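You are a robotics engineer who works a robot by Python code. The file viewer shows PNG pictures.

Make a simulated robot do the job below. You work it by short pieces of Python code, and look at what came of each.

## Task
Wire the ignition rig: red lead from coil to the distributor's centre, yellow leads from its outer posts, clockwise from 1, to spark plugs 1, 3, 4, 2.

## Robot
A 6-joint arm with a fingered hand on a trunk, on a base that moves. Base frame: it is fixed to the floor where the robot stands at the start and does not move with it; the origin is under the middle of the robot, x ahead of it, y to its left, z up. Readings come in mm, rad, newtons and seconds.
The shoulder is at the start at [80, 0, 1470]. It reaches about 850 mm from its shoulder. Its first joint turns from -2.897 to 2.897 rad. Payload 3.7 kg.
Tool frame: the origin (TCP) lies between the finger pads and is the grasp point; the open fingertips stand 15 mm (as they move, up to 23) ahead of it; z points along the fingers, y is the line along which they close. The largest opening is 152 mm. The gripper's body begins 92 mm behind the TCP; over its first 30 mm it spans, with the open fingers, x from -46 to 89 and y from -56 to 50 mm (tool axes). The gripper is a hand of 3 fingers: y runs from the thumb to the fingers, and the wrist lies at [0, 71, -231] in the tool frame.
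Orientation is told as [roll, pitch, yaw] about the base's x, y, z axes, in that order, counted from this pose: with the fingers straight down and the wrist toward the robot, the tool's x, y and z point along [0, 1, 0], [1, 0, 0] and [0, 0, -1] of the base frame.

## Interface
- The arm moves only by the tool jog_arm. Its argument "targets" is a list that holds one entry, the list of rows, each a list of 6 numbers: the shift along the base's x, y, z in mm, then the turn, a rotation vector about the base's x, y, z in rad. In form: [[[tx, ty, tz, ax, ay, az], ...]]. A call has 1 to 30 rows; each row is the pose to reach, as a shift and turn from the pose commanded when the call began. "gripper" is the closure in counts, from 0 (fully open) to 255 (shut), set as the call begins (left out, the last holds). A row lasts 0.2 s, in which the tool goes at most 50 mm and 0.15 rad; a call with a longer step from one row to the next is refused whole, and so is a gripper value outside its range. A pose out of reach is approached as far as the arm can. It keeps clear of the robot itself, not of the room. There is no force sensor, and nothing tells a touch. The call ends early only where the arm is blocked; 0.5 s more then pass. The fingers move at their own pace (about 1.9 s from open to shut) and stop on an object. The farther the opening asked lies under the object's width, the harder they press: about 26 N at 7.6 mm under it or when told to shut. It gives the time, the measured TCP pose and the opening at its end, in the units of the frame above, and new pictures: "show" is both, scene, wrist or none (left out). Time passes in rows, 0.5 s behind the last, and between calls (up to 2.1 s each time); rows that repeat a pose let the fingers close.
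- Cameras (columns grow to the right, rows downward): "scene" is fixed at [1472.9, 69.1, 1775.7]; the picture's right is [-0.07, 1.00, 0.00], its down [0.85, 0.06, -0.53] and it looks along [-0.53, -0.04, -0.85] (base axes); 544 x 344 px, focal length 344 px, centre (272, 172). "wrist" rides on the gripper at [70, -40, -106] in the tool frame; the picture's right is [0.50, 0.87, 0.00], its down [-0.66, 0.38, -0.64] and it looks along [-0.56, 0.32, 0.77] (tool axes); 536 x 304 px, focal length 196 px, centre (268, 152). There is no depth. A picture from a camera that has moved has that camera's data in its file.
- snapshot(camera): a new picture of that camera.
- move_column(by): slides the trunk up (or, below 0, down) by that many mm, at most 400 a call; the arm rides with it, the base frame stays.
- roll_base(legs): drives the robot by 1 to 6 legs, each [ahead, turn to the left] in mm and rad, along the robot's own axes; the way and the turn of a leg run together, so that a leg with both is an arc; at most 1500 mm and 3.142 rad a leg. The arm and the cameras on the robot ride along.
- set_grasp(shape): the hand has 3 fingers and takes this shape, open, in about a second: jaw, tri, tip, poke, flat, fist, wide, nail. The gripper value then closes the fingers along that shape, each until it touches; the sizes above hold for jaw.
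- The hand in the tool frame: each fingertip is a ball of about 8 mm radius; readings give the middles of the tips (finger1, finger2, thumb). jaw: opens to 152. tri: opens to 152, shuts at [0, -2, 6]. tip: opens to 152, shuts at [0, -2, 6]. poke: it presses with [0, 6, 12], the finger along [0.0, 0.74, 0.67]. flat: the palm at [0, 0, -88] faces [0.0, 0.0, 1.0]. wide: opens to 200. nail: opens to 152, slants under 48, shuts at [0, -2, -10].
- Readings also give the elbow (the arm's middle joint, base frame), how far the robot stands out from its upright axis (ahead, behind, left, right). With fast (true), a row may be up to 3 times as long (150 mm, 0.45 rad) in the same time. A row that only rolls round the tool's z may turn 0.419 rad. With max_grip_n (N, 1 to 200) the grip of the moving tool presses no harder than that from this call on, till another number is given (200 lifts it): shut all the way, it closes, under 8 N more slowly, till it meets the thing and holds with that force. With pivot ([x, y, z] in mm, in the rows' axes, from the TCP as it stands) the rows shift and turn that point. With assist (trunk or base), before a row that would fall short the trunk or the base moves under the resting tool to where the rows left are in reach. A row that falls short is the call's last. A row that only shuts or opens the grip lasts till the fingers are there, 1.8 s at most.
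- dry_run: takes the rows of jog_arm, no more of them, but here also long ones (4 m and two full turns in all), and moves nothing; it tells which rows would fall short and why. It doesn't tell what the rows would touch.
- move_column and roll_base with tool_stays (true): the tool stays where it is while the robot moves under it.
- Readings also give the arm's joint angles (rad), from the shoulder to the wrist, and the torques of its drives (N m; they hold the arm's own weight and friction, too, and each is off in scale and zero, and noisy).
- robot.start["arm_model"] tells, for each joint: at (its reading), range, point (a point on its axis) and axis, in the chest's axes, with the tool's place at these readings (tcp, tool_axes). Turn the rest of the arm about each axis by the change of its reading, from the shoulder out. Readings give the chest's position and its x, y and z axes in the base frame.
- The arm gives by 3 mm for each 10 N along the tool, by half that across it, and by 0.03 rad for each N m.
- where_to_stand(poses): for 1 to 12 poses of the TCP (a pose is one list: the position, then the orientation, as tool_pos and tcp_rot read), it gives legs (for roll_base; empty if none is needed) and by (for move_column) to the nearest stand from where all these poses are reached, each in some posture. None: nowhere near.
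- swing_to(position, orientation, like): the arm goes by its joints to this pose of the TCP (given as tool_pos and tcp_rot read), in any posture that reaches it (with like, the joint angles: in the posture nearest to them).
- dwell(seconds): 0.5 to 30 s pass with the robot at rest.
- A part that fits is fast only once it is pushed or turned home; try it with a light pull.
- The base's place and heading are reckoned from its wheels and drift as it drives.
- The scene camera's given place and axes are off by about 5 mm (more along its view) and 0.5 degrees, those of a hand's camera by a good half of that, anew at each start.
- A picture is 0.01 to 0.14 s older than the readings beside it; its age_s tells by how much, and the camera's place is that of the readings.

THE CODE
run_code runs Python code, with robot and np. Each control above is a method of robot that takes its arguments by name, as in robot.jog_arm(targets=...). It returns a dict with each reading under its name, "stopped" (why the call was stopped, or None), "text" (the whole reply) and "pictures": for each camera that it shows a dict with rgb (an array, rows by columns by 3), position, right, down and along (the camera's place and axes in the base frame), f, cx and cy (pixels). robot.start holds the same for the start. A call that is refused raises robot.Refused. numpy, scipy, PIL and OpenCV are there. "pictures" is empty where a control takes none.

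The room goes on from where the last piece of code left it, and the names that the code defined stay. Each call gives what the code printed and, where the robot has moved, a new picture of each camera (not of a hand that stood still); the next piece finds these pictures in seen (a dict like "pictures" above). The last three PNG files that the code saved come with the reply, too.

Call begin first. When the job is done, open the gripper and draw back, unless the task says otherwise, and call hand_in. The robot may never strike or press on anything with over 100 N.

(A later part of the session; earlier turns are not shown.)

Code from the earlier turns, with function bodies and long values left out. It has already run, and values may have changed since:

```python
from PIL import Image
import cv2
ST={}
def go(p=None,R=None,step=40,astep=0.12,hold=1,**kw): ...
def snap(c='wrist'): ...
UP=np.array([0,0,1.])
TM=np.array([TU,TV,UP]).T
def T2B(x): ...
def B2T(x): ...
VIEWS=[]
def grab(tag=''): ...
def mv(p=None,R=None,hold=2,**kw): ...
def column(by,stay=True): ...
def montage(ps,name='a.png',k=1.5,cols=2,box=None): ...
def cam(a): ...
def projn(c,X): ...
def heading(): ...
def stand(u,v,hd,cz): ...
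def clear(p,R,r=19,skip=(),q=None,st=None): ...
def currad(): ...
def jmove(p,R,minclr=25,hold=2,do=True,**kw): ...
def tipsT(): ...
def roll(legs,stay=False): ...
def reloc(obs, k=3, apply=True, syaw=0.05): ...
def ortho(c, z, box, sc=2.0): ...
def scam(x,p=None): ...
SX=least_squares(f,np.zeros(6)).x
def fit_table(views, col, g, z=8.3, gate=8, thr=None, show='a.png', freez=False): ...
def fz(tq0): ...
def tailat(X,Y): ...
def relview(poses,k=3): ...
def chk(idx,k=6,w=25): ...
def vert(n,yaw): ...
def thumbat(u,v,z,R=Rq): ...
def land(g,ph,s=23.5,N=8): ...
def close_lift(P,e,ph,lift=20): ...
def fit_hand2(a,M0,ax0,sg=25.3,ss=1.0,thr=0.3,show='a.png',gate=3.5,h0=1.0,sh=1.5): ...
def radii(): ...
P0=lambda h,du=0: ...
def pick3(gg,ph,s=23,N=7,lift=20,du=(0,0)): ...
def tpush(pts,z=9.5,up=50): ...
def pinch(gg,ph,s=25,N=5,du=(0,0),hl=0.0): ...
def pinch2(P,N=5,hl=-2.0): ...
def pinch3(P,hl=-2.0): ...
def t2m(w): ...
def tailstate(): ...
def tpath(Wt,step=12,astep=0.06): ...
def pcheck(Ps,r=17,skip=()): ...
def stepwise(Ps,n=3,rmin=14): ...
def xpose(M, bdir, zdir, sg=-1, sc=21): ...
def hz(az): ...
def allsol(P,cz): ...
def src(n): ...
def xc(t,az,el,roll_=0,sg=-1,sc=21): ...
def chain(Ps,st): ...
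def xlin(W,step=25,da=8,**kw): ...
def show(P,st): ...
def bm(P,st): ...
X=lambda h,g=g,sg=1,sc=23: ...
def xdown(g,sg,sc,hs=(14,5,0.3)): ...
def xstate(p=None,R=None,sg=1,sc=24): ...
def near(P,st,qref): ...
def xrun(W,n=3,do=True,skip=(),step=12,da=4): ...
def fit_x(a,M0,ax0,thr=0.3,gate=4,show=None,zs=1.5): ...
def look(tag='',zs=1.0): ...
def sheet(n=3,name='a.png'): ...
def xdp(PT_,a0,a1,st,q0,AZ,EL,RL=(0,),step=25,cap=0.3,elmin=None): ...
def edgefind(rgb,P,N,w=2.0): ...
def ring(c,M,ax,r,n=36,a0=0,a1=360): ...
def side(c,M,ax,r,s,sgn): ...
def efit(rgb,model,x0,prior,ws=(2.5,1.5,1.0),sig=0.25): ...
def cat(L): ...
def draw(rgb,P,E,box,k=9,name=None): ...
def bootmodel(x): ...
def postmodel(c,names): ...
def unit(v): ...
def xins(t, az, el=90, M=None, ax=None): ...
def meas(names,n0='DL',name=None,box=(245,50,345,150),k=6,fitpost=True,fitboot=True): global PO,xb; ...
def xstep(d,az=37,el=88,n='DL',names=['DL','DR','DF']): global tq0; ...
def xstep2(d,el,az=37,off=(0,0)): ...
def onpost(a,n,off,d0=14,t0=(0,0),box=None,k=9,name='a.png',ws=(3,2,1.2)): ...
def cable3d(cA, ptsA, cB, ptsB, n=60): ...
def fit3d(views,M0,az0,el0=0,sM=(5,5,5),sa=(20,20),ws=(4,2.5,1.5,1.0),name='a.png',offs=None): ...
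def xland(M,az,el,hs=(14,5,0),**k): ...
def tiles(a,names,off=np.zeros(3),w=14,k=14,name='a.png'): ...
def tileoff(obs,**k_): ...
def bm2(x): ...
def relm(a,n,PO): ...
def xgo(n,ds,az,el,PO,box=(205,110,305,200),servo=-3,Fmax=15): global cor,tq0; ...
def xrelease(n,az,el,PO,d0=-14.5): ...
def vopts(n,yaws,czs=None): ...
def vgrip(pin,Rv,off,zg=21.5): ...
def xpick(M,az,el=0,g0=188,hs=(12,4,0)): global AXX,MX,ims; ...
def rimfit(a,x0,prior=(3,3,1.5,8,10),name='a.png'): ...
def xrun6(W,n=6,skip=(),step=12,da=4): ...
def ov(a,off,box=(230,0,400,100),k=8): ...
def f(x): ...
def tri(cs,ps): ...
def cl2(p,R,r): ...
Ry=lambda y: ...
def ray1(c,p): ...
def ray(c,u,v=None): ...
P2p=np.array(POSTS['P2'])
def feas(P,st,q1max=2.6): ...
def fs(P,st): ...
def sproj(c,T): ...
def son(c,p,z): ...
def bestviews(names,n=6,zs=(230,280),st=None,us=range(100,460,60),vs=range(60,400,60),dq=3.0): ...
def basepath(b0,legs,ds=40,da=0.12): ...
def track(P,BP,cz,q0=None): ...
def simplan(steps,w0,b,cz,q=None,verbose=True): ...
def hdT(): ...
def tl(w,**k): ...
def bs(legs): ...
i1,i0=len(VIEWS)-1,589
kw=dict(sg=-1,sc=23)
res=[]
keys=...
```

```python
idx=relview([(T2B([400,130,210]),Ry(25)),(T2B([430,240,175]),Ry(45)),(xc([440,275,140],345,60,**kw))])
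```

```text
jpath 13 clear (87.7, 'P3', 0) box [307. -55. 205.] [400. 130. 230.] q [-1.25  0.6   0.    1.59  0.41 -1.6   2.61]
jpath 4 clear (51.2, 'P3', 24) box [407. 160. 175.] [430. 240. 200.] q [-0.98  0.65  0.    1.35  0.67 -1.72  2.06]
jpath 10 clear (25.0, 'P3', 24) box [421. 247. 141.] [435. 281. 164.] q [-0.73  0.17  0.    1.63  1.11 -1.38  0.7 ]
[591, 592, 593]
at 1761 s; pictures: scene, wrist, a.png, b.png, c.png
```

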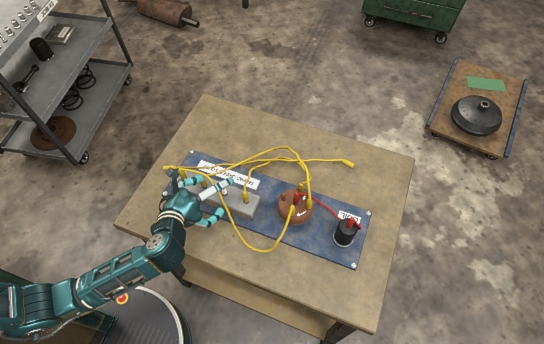

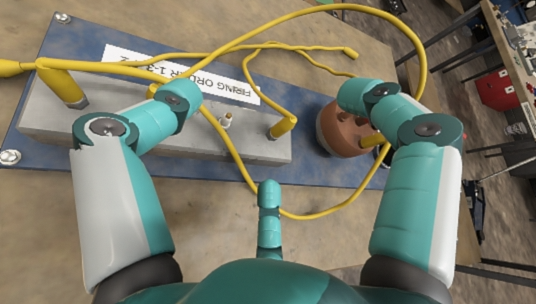

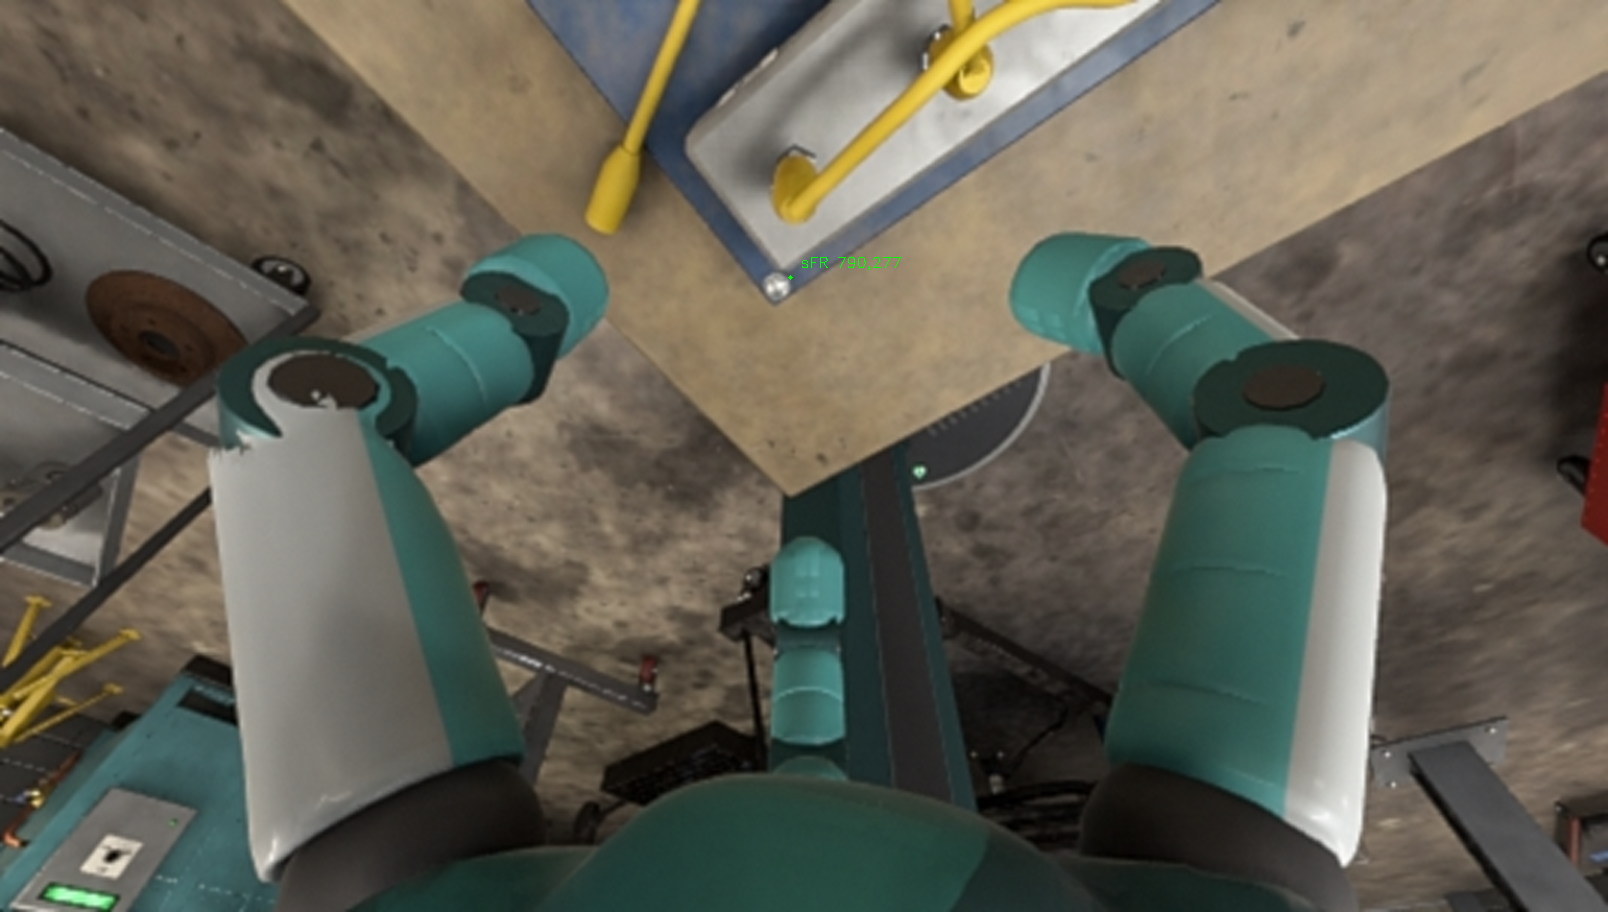

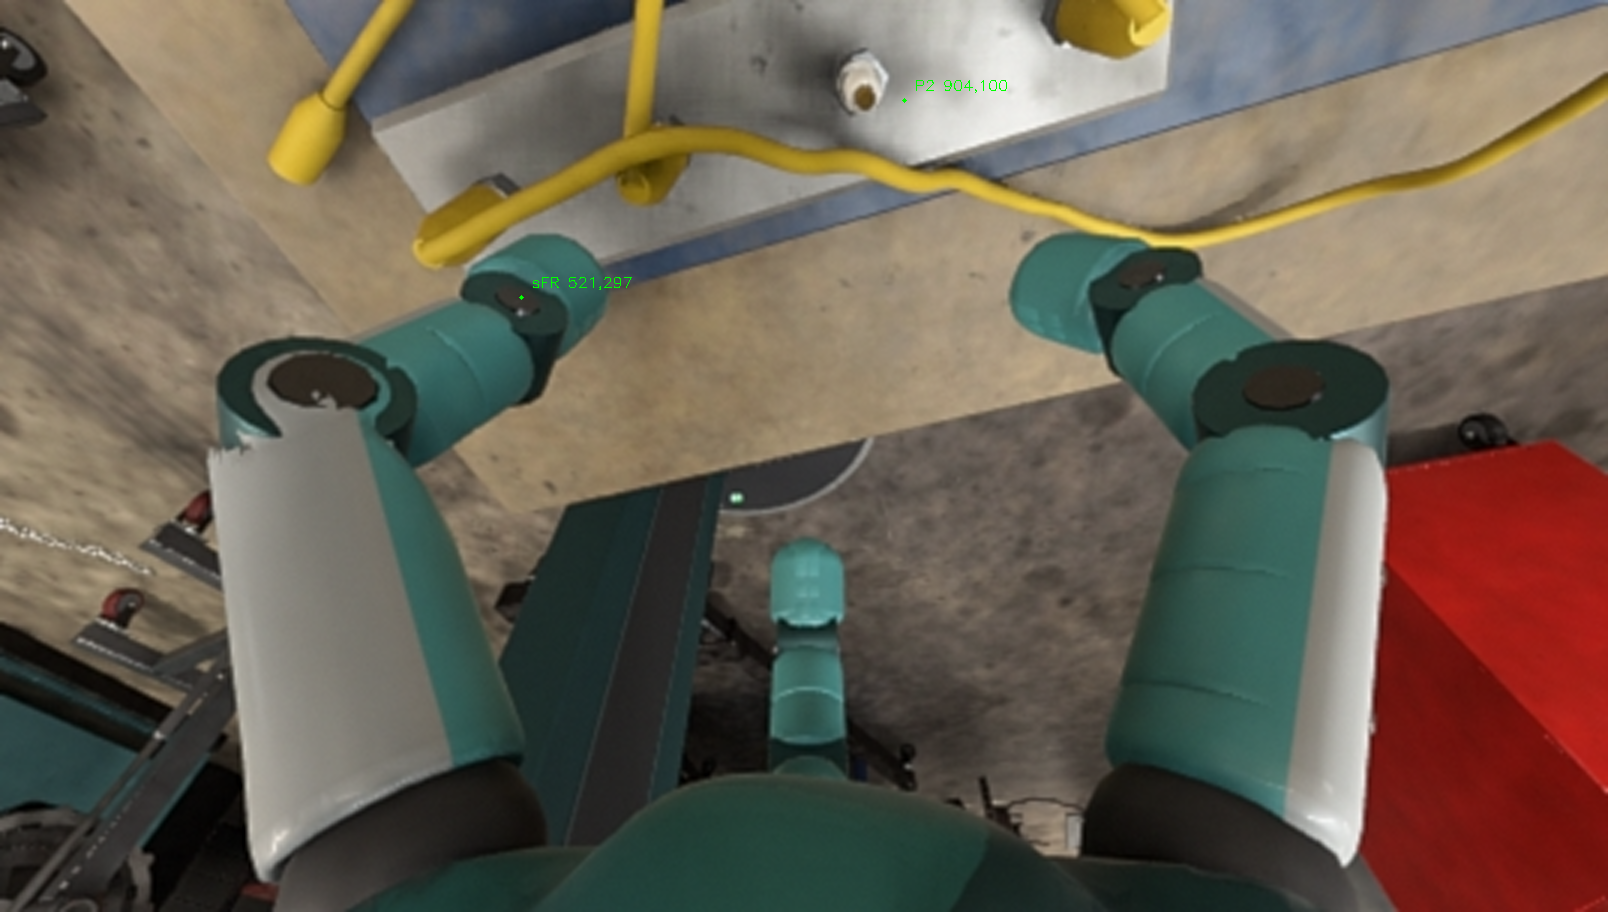

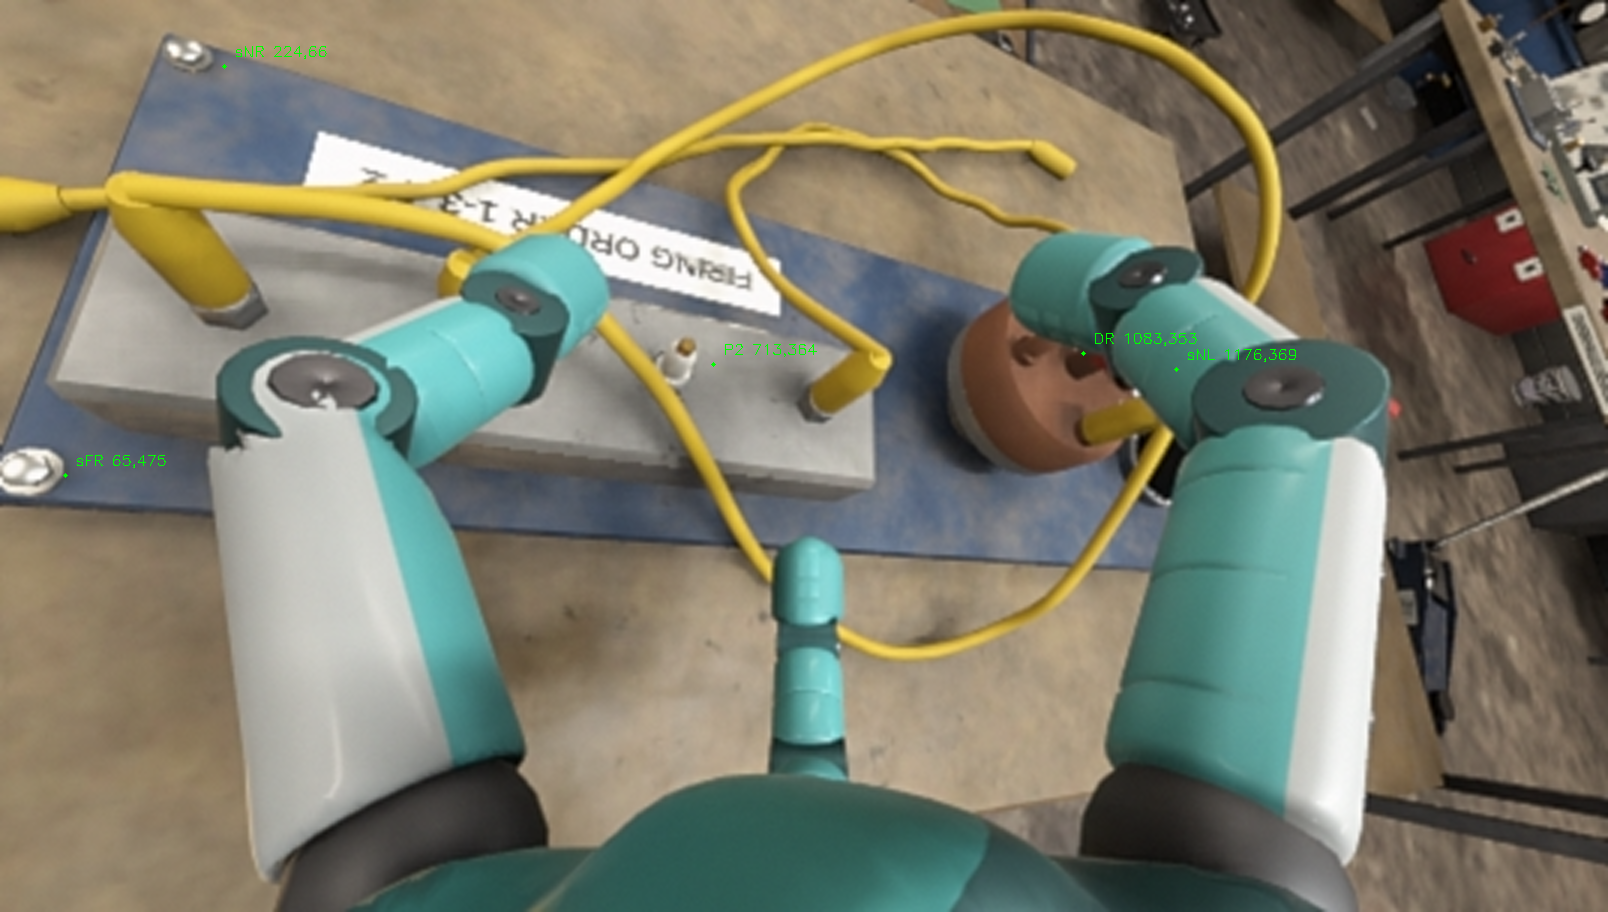

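```python
reloc({591:{'sFR':(776,287)},592:{'P2':(864,97)},593:{'P2':(687,346),'sNR':(186,53),'sFR':(28,470)}});print(B2T(ST['chest']),hdT())
def epi(cA,ptsA,cB,polyB,frameB=None,zr=(0,260)):
    polyB=np.array(polyB,float);PB=np.vstack([np.linspace(a_,b_,30) for a_,b_ in zip(polyB,polyB[1:])]);out=[]
    for p in ptsA:
        Z=np.linspace(*zr,400);X=np.array([son(cA,p,z) for z in Z]);d=np.linalg.norm(sproj(cB,X)[:,None]-PB[None],axis=2).min(1);i=d.argmin();out.append(np.r_[X[i],d[i]])
    return np.array(out)
cA,cB=cam(VIEWS[592]),cam(VIEWS[593]);sc_=scam(SX,snap('scene'))
y4A=np.array([(430,250),(540,195),(640,147),(700,138),(800,160),(870,165),(930,182),(1000,195),(1100,225),(1180,238),(1300,207),(1400,185),(1460,172),(1600,88)])/3
y4B=np.array([(125,190),(300,203),(420,218),(500,245),(605,320),(665,395),(710,470),(765,570),(845,638),(910,655),(980,637),(1045,605),(1100,540),(1165,430)])/3
print(epi(cA,y4A,cB,y4B).round())
y3B=np.array([(545,232),(650,160),(800,75),(930,32),(1040,17),(1160,50),(1245,115),(1272,200),(1255,290)])/3
y3S=np.array([(420,382),(500,358),(580,320),(700,268),(790,240),(835,235),(880,270),(925,340),(943,420),(945,500)])/5+[120,100]
Y3=epi(cB,y3B,sc_,y3S);print(Y3.round())
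y1B=np.array([(70,200),(350,192),(440,187),(500,168),(630,165),(720,143),(800,138),(880,145),(960,145),(1035,147),(1068,168)])/3
print(np.array([son(cB,p,6) for p in y1B]).round()[:,:2].tolist())
```

```text
shift [ -7.85 -11.1   -0.12] yaw 0.0207 res max 0.41 rms 0.18 view dev [[-0.2, 0.1, -0.1], [-0.1, 0.6, -0.0], [0.3, -0.7, 0.2]]
[913.76 -21.43 580.35] 1.6404173348296371
[[386. 145. 107.   1.]
 [381. 188. 112.   0.]
 [378. 219. 108.   0.]
 [382. 234. 101.   0.]
 [396. 259.  96.   0.]
 [408. 278.  78.   0.]
 [424. 298.  60.   0.]
 [447. 329.  27.   0.]
 [481. 378.   6.   0.]
 [495. 411.  12.   0.]
 [491. 455.  19.   0.]
 [479. 471.  46.   0.]
 [468. 471.  68.   0.]
 [445. 487.  83.   0.]]
[[357. 231.  89.   0.]
 [294. 266.  65.   0.]
 [195. 343.  51.   0.]
 [216. 381. 114.   0.]
 [317. 352. 192.   0.]
 [387. 327. 232.   0.]
 [422. 312. 247.   0.]
 [450. 289. 256.   0.]
 [341. 517. 156.   0.]]
[[338.0, 78.0], [306.0, 154.0], [292.0, 184.0], [273.0, 206.0], [249.0, 265.0], [214.0, 313.0], [188.0, 365.0], [169.0, 425.0], [138.0, 497.0], [107.0, 578.0], [113.0, 615.0]]
at 1761 s; pictures: none, as the robot has not moved
```

```python
Rc_=Ry(14);cpos=np.array([382,179,111.]);t0=cpos+hz(14)*3
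for z in (60,-4,20):print(fs((T2B(t0+[0,0,z]),Rc_),(ST['chest'],heading())),clear(T2B(t0+[0,0,z]),Rc_,22))
print(fs((T2B(t0+[50,0,10]),Ry(14)),(ST['chest'],heading())))
mv(*xc([450,250,200],345,50,**kw),step=12,hold=0);jmove(T2B(t0+[0,0,70]),Rc_,gripper=204)
mv(T2B(t0+[0,0,30]),Rc_,step=8,hold=2);a=grab();c=cam(a);print(radii())
pts=np.array([T2B(p) for p in ((386,145,107),(382,179,111),(381,188,112),(378,219,108))]);im=cv2.resize(a['rgb'],None,fx=3,fy=3,interpolation=cv2.INTER_CUBIC)
for p in projn(c,pts)*3:cv2.circle(im,tuple(p.astype(int)),3,(255,0,0),-1)
Image.fromarray(im).save('a.png')
```

```text
0.35(-1.2 1.4 0.3 -1.4 2.7) (47.2, 'P3', 0)
0.43(-1.2 1.2 0.4 -1.2 2.6) (-9.8, 'P3', 1)
0.40(-1.2 1.3 0.4 -1.3 2.6) (7.6, 'P3', 0)
0.40(-1.2 1.5 0.4 -1.4 2.6)
jpath 12 clear (56.2, 'P3', 24) box [385. 180. 173.] [437. 258. 210.] q [-1.21  0.62  0.    1.42  0.34 -1.43  2.66]
[23.4 23.5 23.5]
at 1768 s; pictures: scene, wrist, a.png
```

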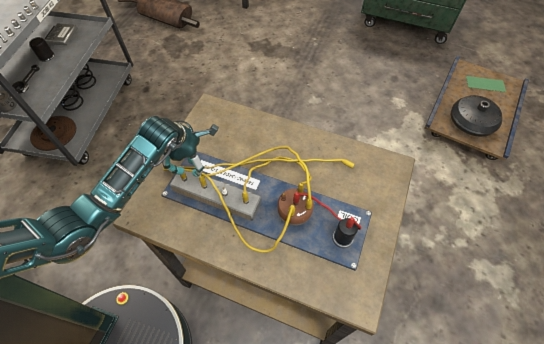

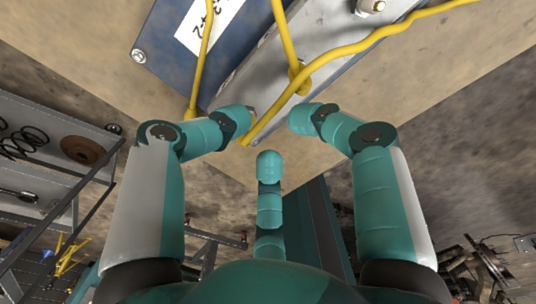

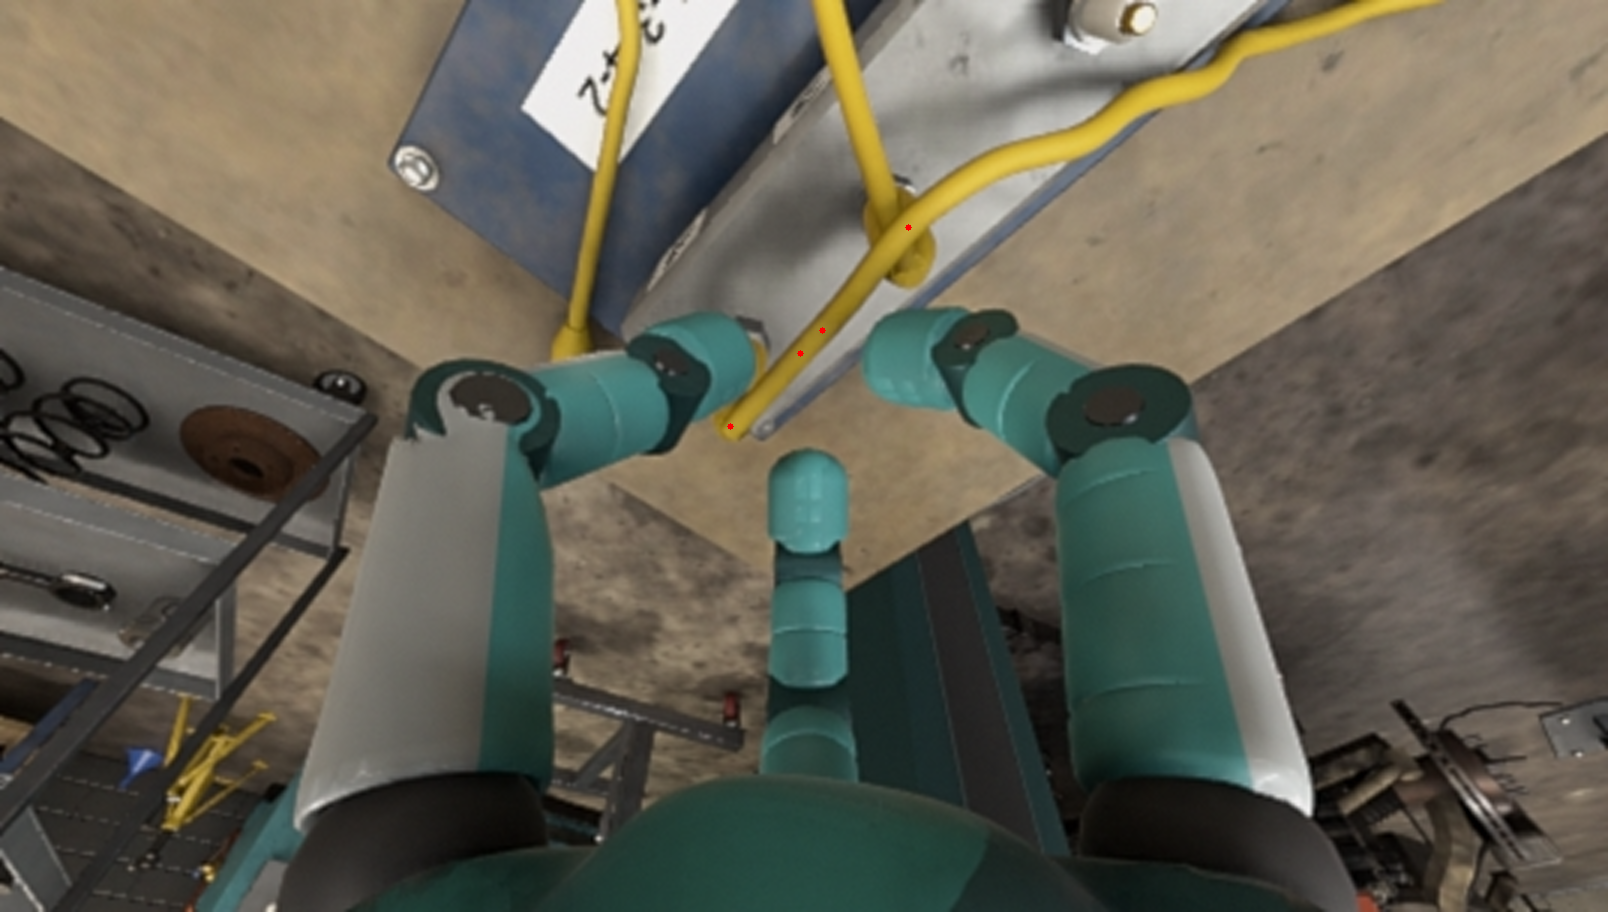

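```python
Rc_=Ry(8);t0=np.array([386,176,111.]);L=[]
mv(T2B(t0+[0,0,22]),Rc_,step=5,hold=2,gripper=214);tq0=np.array(ST['r']['joint torques']);print(radii())
for z in (8,-3):
    mv(T2B(t0+[0,0,z]),Rc_,step=4,hold=1);L.append(grab());print(fz(tq0).round(1),((ST['p']-ST['cp'])@TM).round(1))
go(gripper=255,max_grip_n=4,hold=3);L.append(grab());print(radii())
mv(T2B(t0+[0,0,20]),Rc_,step=5,hold=1);L.append(grab());print(fz(tq0).round(1))
montage(L,'a.png',3,2,(150,30,420,190))
```

```text
[15.8 16.5 17.1]
[-0.  -0.2  0. ] [-0.3  0.5 -2.1]
[ 0.1 -0.1  0.6] [ 1.   1.  -0.9]
[8.7 8.5 7.1]
[-0.  -1.9 -7.3]
at 1774 s; pictures: scene, wrist, a.png
```

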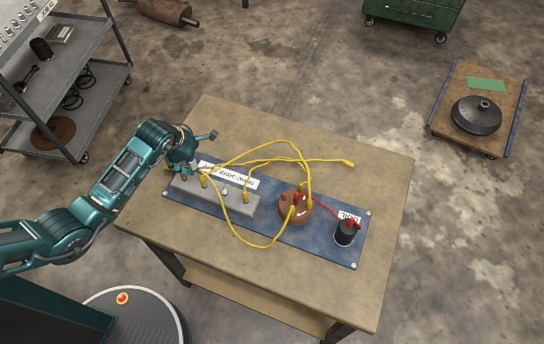

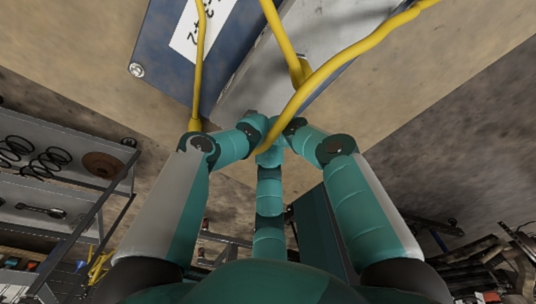

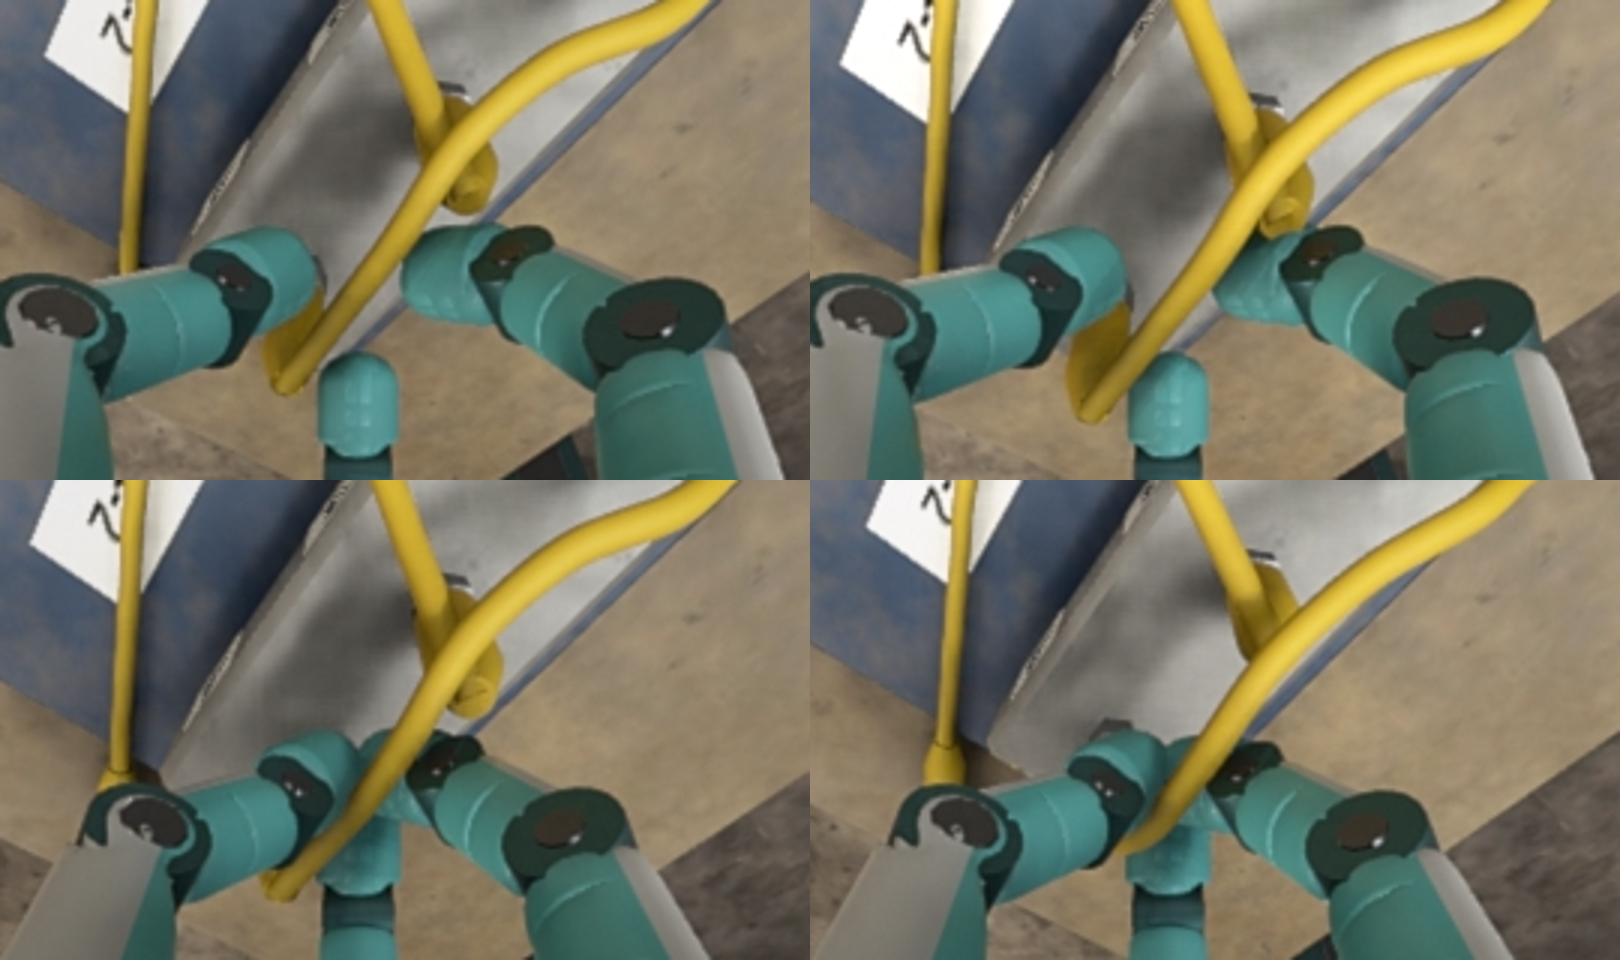

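```python
L=[]
for d,y in (((0,0,14),8),((8,0,13),5),((16,-1,11),2),((22,-3,2),0),((24,-5,-8),0)):
    mv(T2B(t0+d),Ry(y),step=3,hold=1);L.append(grab());print(d,fz(tq0).round(1),((ST['p']-ST['cp'])@TM).round(1),radii(),ST['q'][6].round(2))
montage(L,'a.png',2.2,3,(150,30,420,190))
```

```text
(0, 0, 14) [ 0.1 -1.4 -4.6] [-1.   0.5 -1. ] [4.8 8.1 7.1] 2.72
(8, 0, 13) [-1.4 -1.5 -3.5] [-1.5 -0.5 -0.7] [4.8 8.1 7.1] 2.78
(16, -1, 11) [-2.  -1.6 -1.6] [-3.   0.4  1.7] [4.8 7.2 7.1] 2.85
(22, -3, 2) [-1.9 -0.5  0.7] [-0.4  1.3  0.9] [4.8 6.3 7.1] 2.88
(24, -5, -8) [-1.4  0.9  1.4] [-0.7  2.4 -0.1] [4.7 6.1 7.1] 2.88
at 1780 s; pictures: scene, wrist, a.png
```

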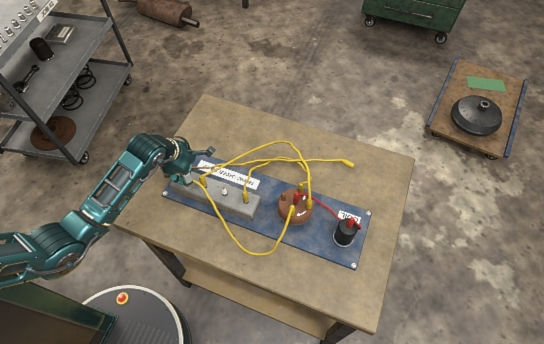

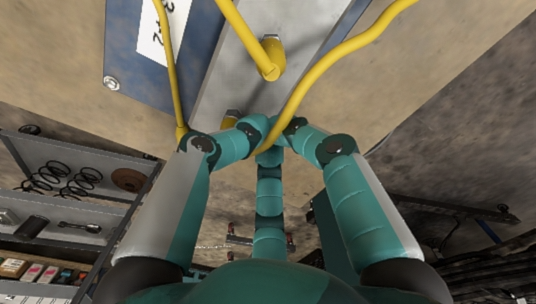

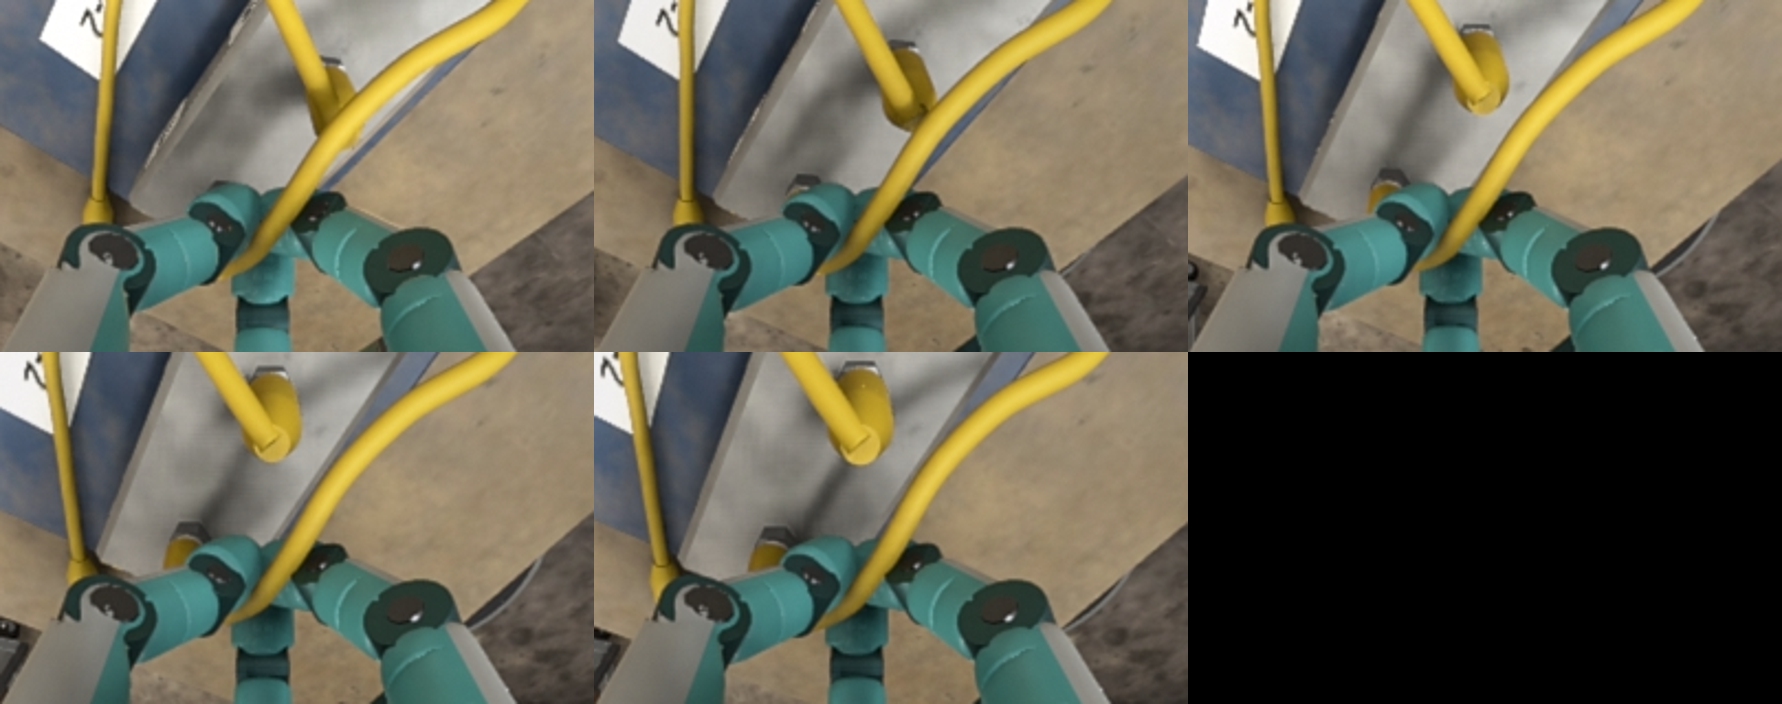

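```python
L=[];go(gripper=212,max_grip_n=200,hold=3);L.append(grab());go(gripper=196,hold=2);print(radii())
mv(T2B(t0+[24,-5,15]),Ry(0),step=4,hold=1);L.append(grab());print(fz(tq0).round(1))
mv(T2B(t0+[30,10,70]),Ry(15),step=8,hold=2);L.append(grab())
mv(T2B([440,250,180]),Ry(45),step=12,hold=2,gripper=120);L.append(grab())
montage(L,'a.png',1.7,2)
```

```text
[25.6 25.3 25.5]
[ 0.1 -0.3  1.4]
at 1788 s; pictures: scene, wrist, a.png
```

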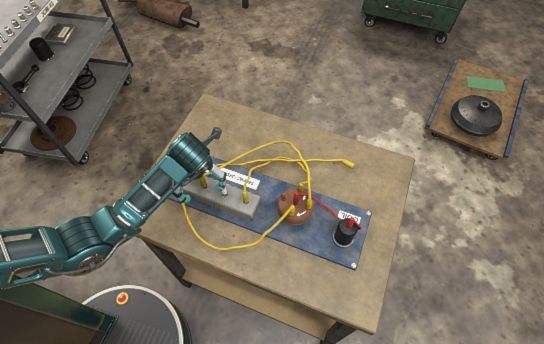

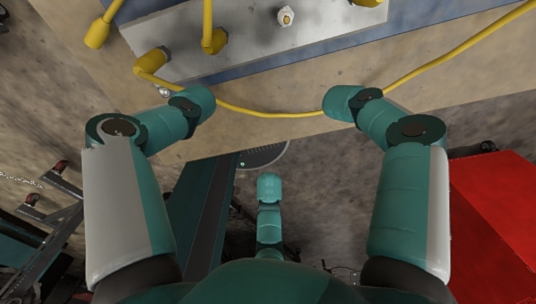

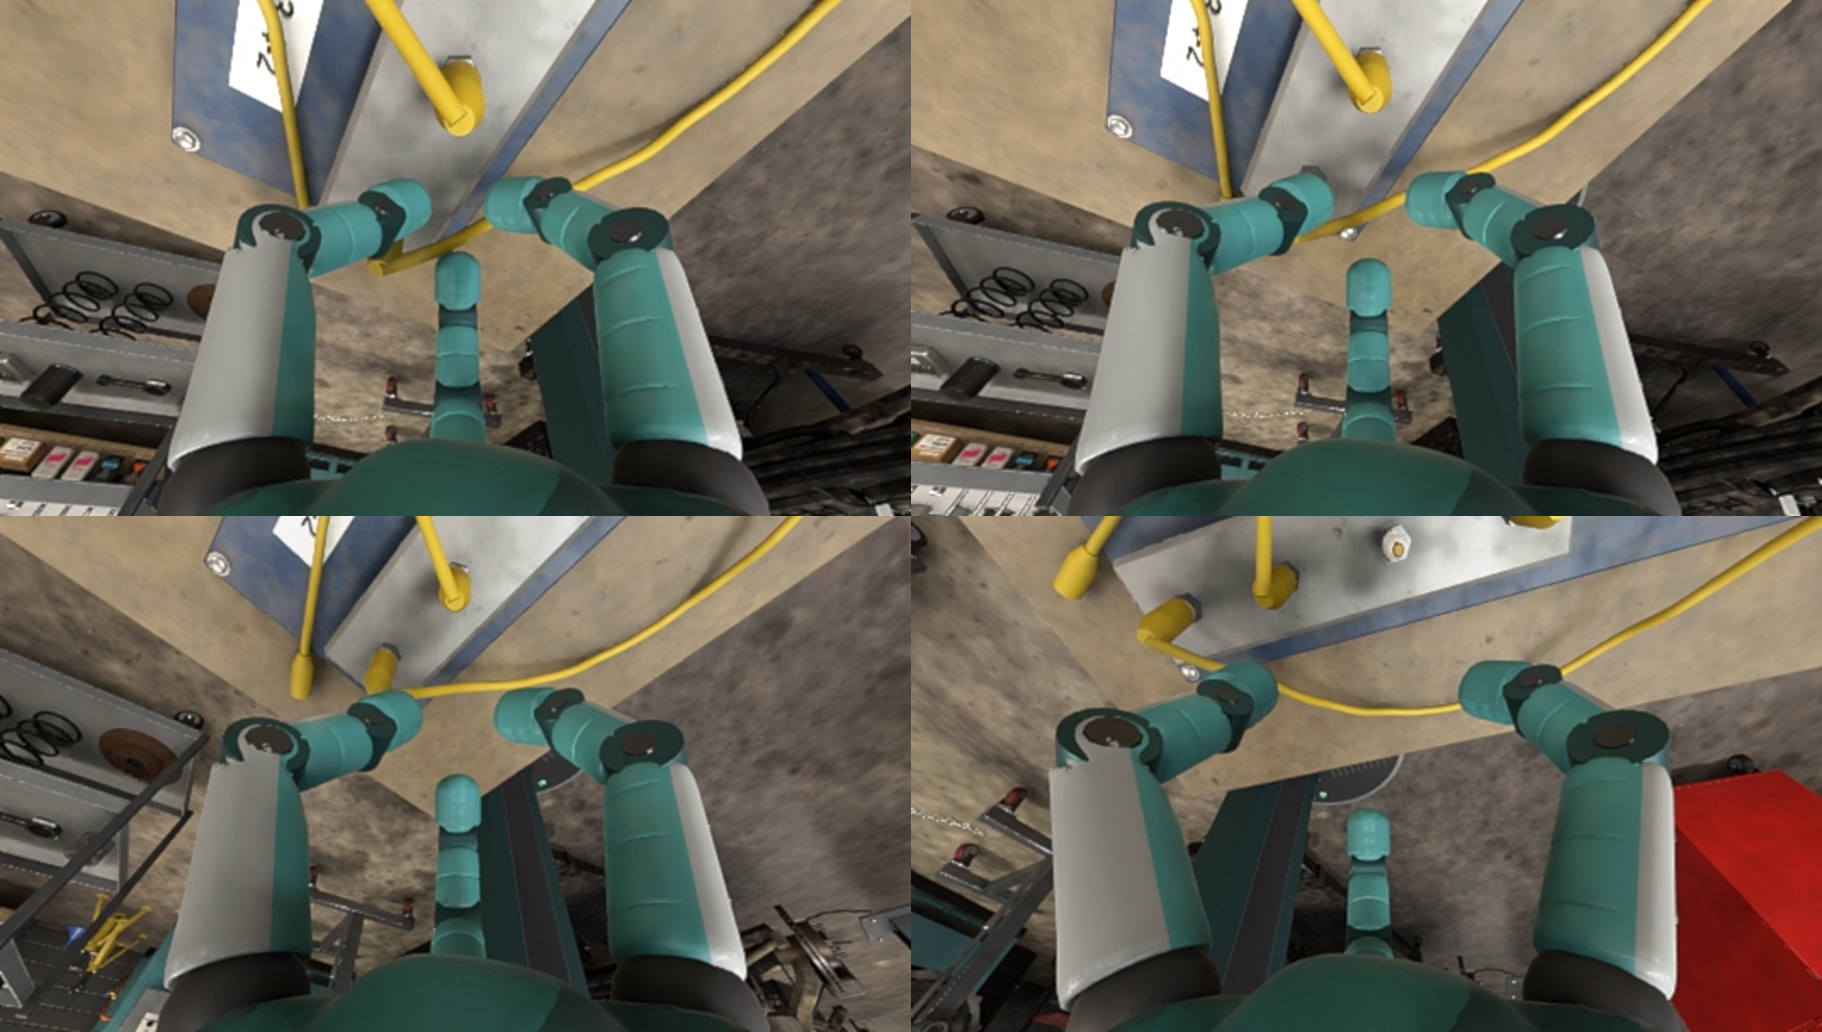

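```python
jmove(T2B([400,90,190]),Ry(20),gripper=170)
mv(*xc([357,40,90],293,0,**kw),step=12,hold=2);V=[grab()]
mv(*xc([364,24,45],293,0,**kw),step=10,hold=3);V.append(grab());print(clear(ST['p'],ST['R'],currad()),ST['q'].round(2))
g=fit_table(V,'y',(357,40,293),show=None);x=fit3d(V,[g[0],g[1],8.3],g[2],0,name='a.png')
Image.fromarray(ortho(cam(V[1]),7,(300,430,-10,140),6)).save('b.png')
```

```text
jpath 5 clear (55.3, 'P4', 24) box [400.  90. 180.] [431. 221. 190.] q [-1.37  0.55  0.    1.61  0.3  -1.52  2.75]
(14.3, 'block', 2) [-1.46  0.61  0.    0.95  0.34 -0.94  2.59]
boot at [357.08  40.19] z 8.3 az 290.0 n [102, 116] rms 0.32
mouth [353.8  43.6  16. ] az 290.9 el 4.8 sd [0.3 0.3 0.8 0.7 2.5]
at 1794 s; pictures: scene, wrist, a.png, b.png
```

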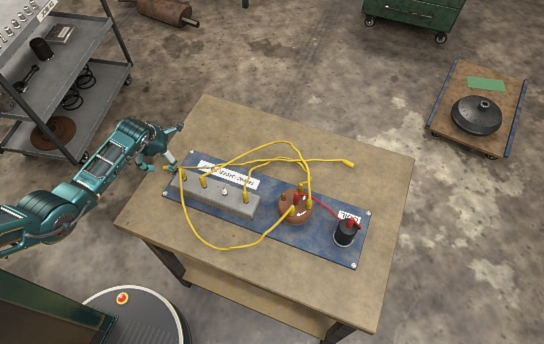

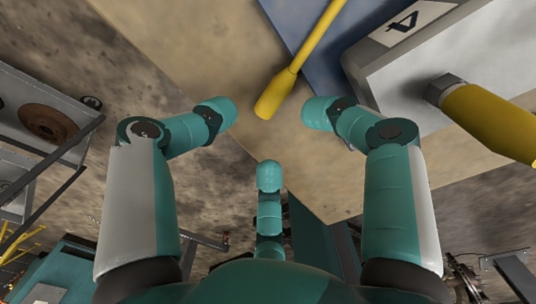

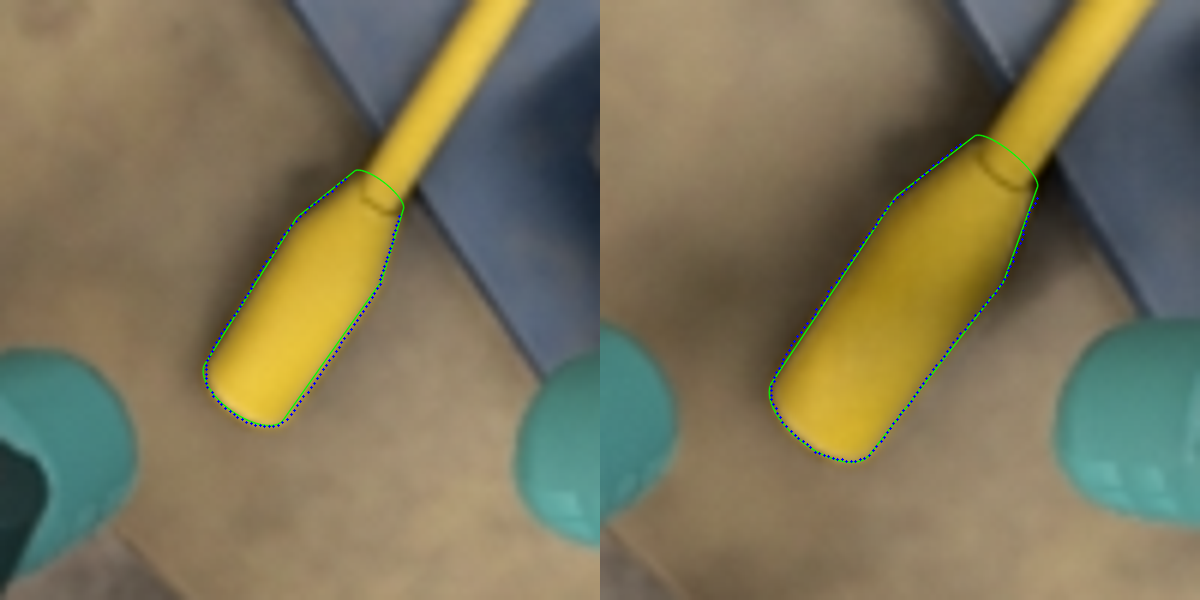

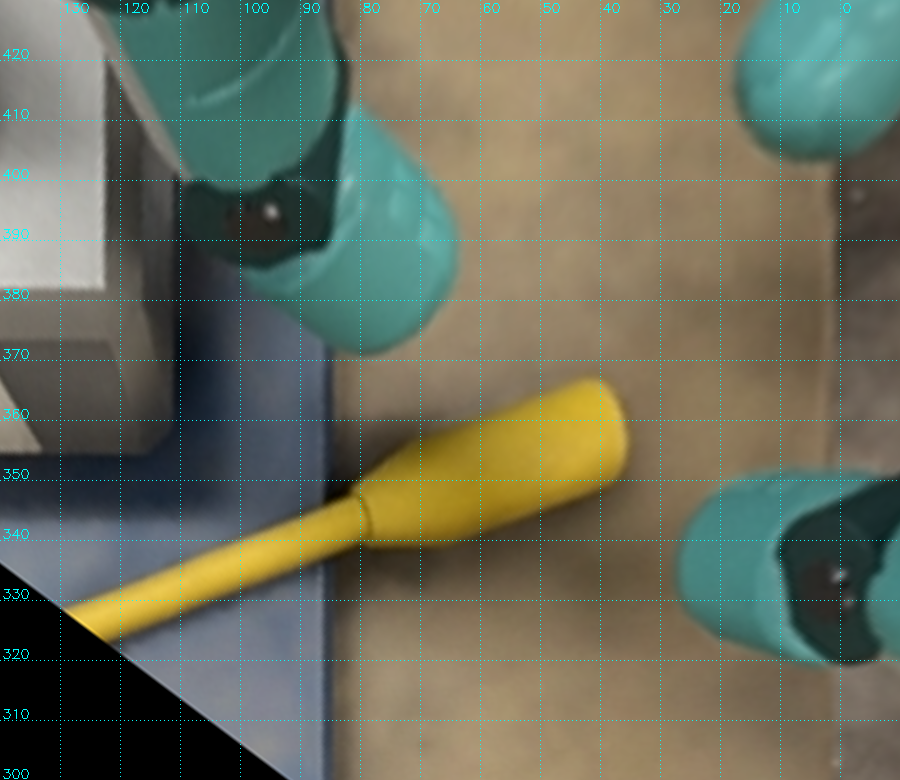

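```python
Mb=np.array([356.5,41,8.3]);azb=290.3;tp_=Mb-hz(azb)*6;tp_[2]=8.3+6+0.8
for y in (-10,-3,2,110,230):
    print(y,[fs((T2B(tp_+hz(azb)*d+[0,0,z]),Ry(y)),(ST['chest'],heading())) for d,z in ((0,0),(20,0),(0,40))],clear(T2B(tp_+[0,0,5]),Ry(y),26))
```

```text
-10 ['0.20(-1.5 0.7 -0.2 -0.7 -2.8)', '0.25(-1.6 0.8 -0.2 -0.8 -2.8)', '0.14(-1.5 1.0 -0.2 -0.9 -2.9)'] (5.1, 'table', 0)
-3 [None, '0.04(-1.6 0.8 -0.1 -0.7 -3.0)', None] (4.6, 'plate', 0)
2 [None, None, None] (3.6, 'plate', 0)
110 [None, None, None] (5.1, 'table', 0)
230 [None, None, None] (5.1, 'table', 0)
at 1794 s; pictures: none, as the robot has not moved
```

```python
mv(T2B([390,50,200]),Ry(23),step=20,hold=0);jmove(T2B([380,40,200]),Ry(-20),gripper=196)
Rq=Ry(-10);mv(T2B(tp_+[0,0,60]),Rq,step=15,hold=1);mv(T2B(tp_+[0,0,22]),Rq,step=8,hold=3);a=grab();print(radii(),(ST['p']-ST['cp'])@TM,ST['q'].round(2))
g=fit_table([a],'y',(356.5,41,290),z=9.5,show='a.png');print(tipsT().round(1))
```

```text
jpath 46 clear (87.2, 'P4', 12) box [241. -38. 200.] [385. 125. 310.] q [-1.59  0.61  0.    1.53 -0.28 -1.49 -2.77]
[24.9 25.5 25.7] [-0.04  0.17 -1.55] [-1.55  0.62  0.    0.88 -0.19 -0.82 -2.84]
boot at [355.47  41.54] z 9.5 az 291.9 n [132] rms 0.42
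[[370.2  66.1  29.9]
 [363.4  22.9  29.6]
 [329.1  51.5  29.6]]
at 1810 s; pictures: scene, wrist, a.png
```

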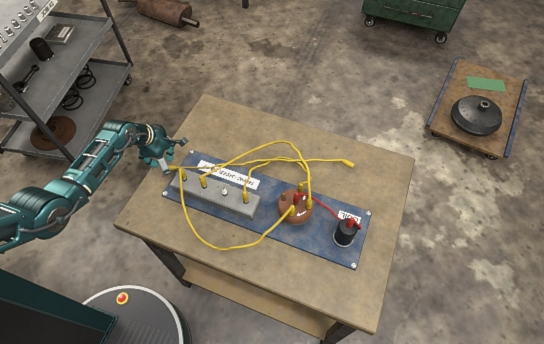

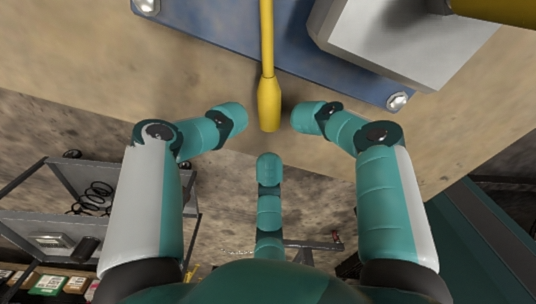

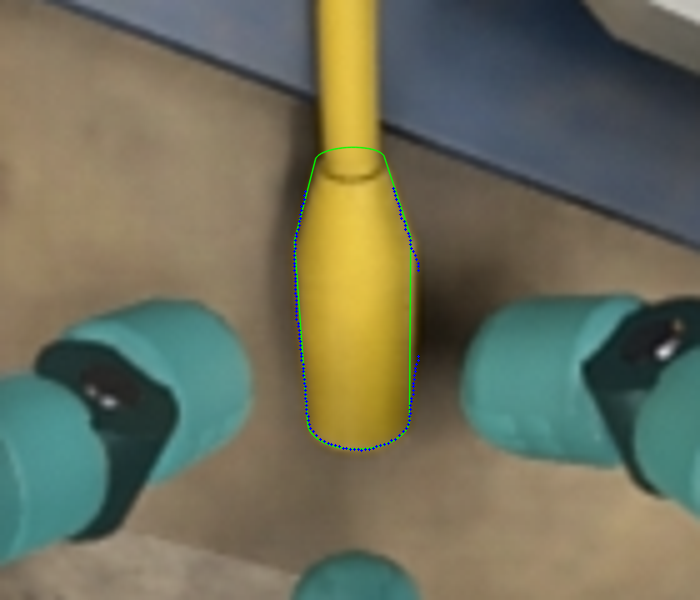

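```python
L=[];tp_=np.array([354.0,46.0,16.0])
mv(T2B(tp_),Rq,step=4,hold=2);L.append(grab());print(tipsT().round(1))
go(gripper=217,max_grip_n=6,hold=3);L.append(grab());print(radii())
mv(T2B(tp_+hz(291)*19),Rq,step=3,hold=2);L.append(grab());print(radii(),(ST['p']-ST['cp'])@TM)
go(gripper=196,max_grip_n=200,hold=3);L.append(grab())
mv(ST['cp']+UP*30,step=6,hold=2);a=grab();L.append(a);g=fit_table([a],'y',(362,24,291),z=9,show=None)
montage(L,'a.png',3.5,3,(200,50,340,180))
```

```text
[[369.8  66.   10.7]
 [363.1  22.8  10.5]
 [328.8  51.3  10.6]]
[17.1 12.6 16.7]
[17.9 18.4 17.3] [-0.82  2.35 -0.25]
boot at [361.8  24.1] z 9.0 az 295.4 n [148] rms 0.41
at 1819 s; pictures: scene, wrist, a.png
```

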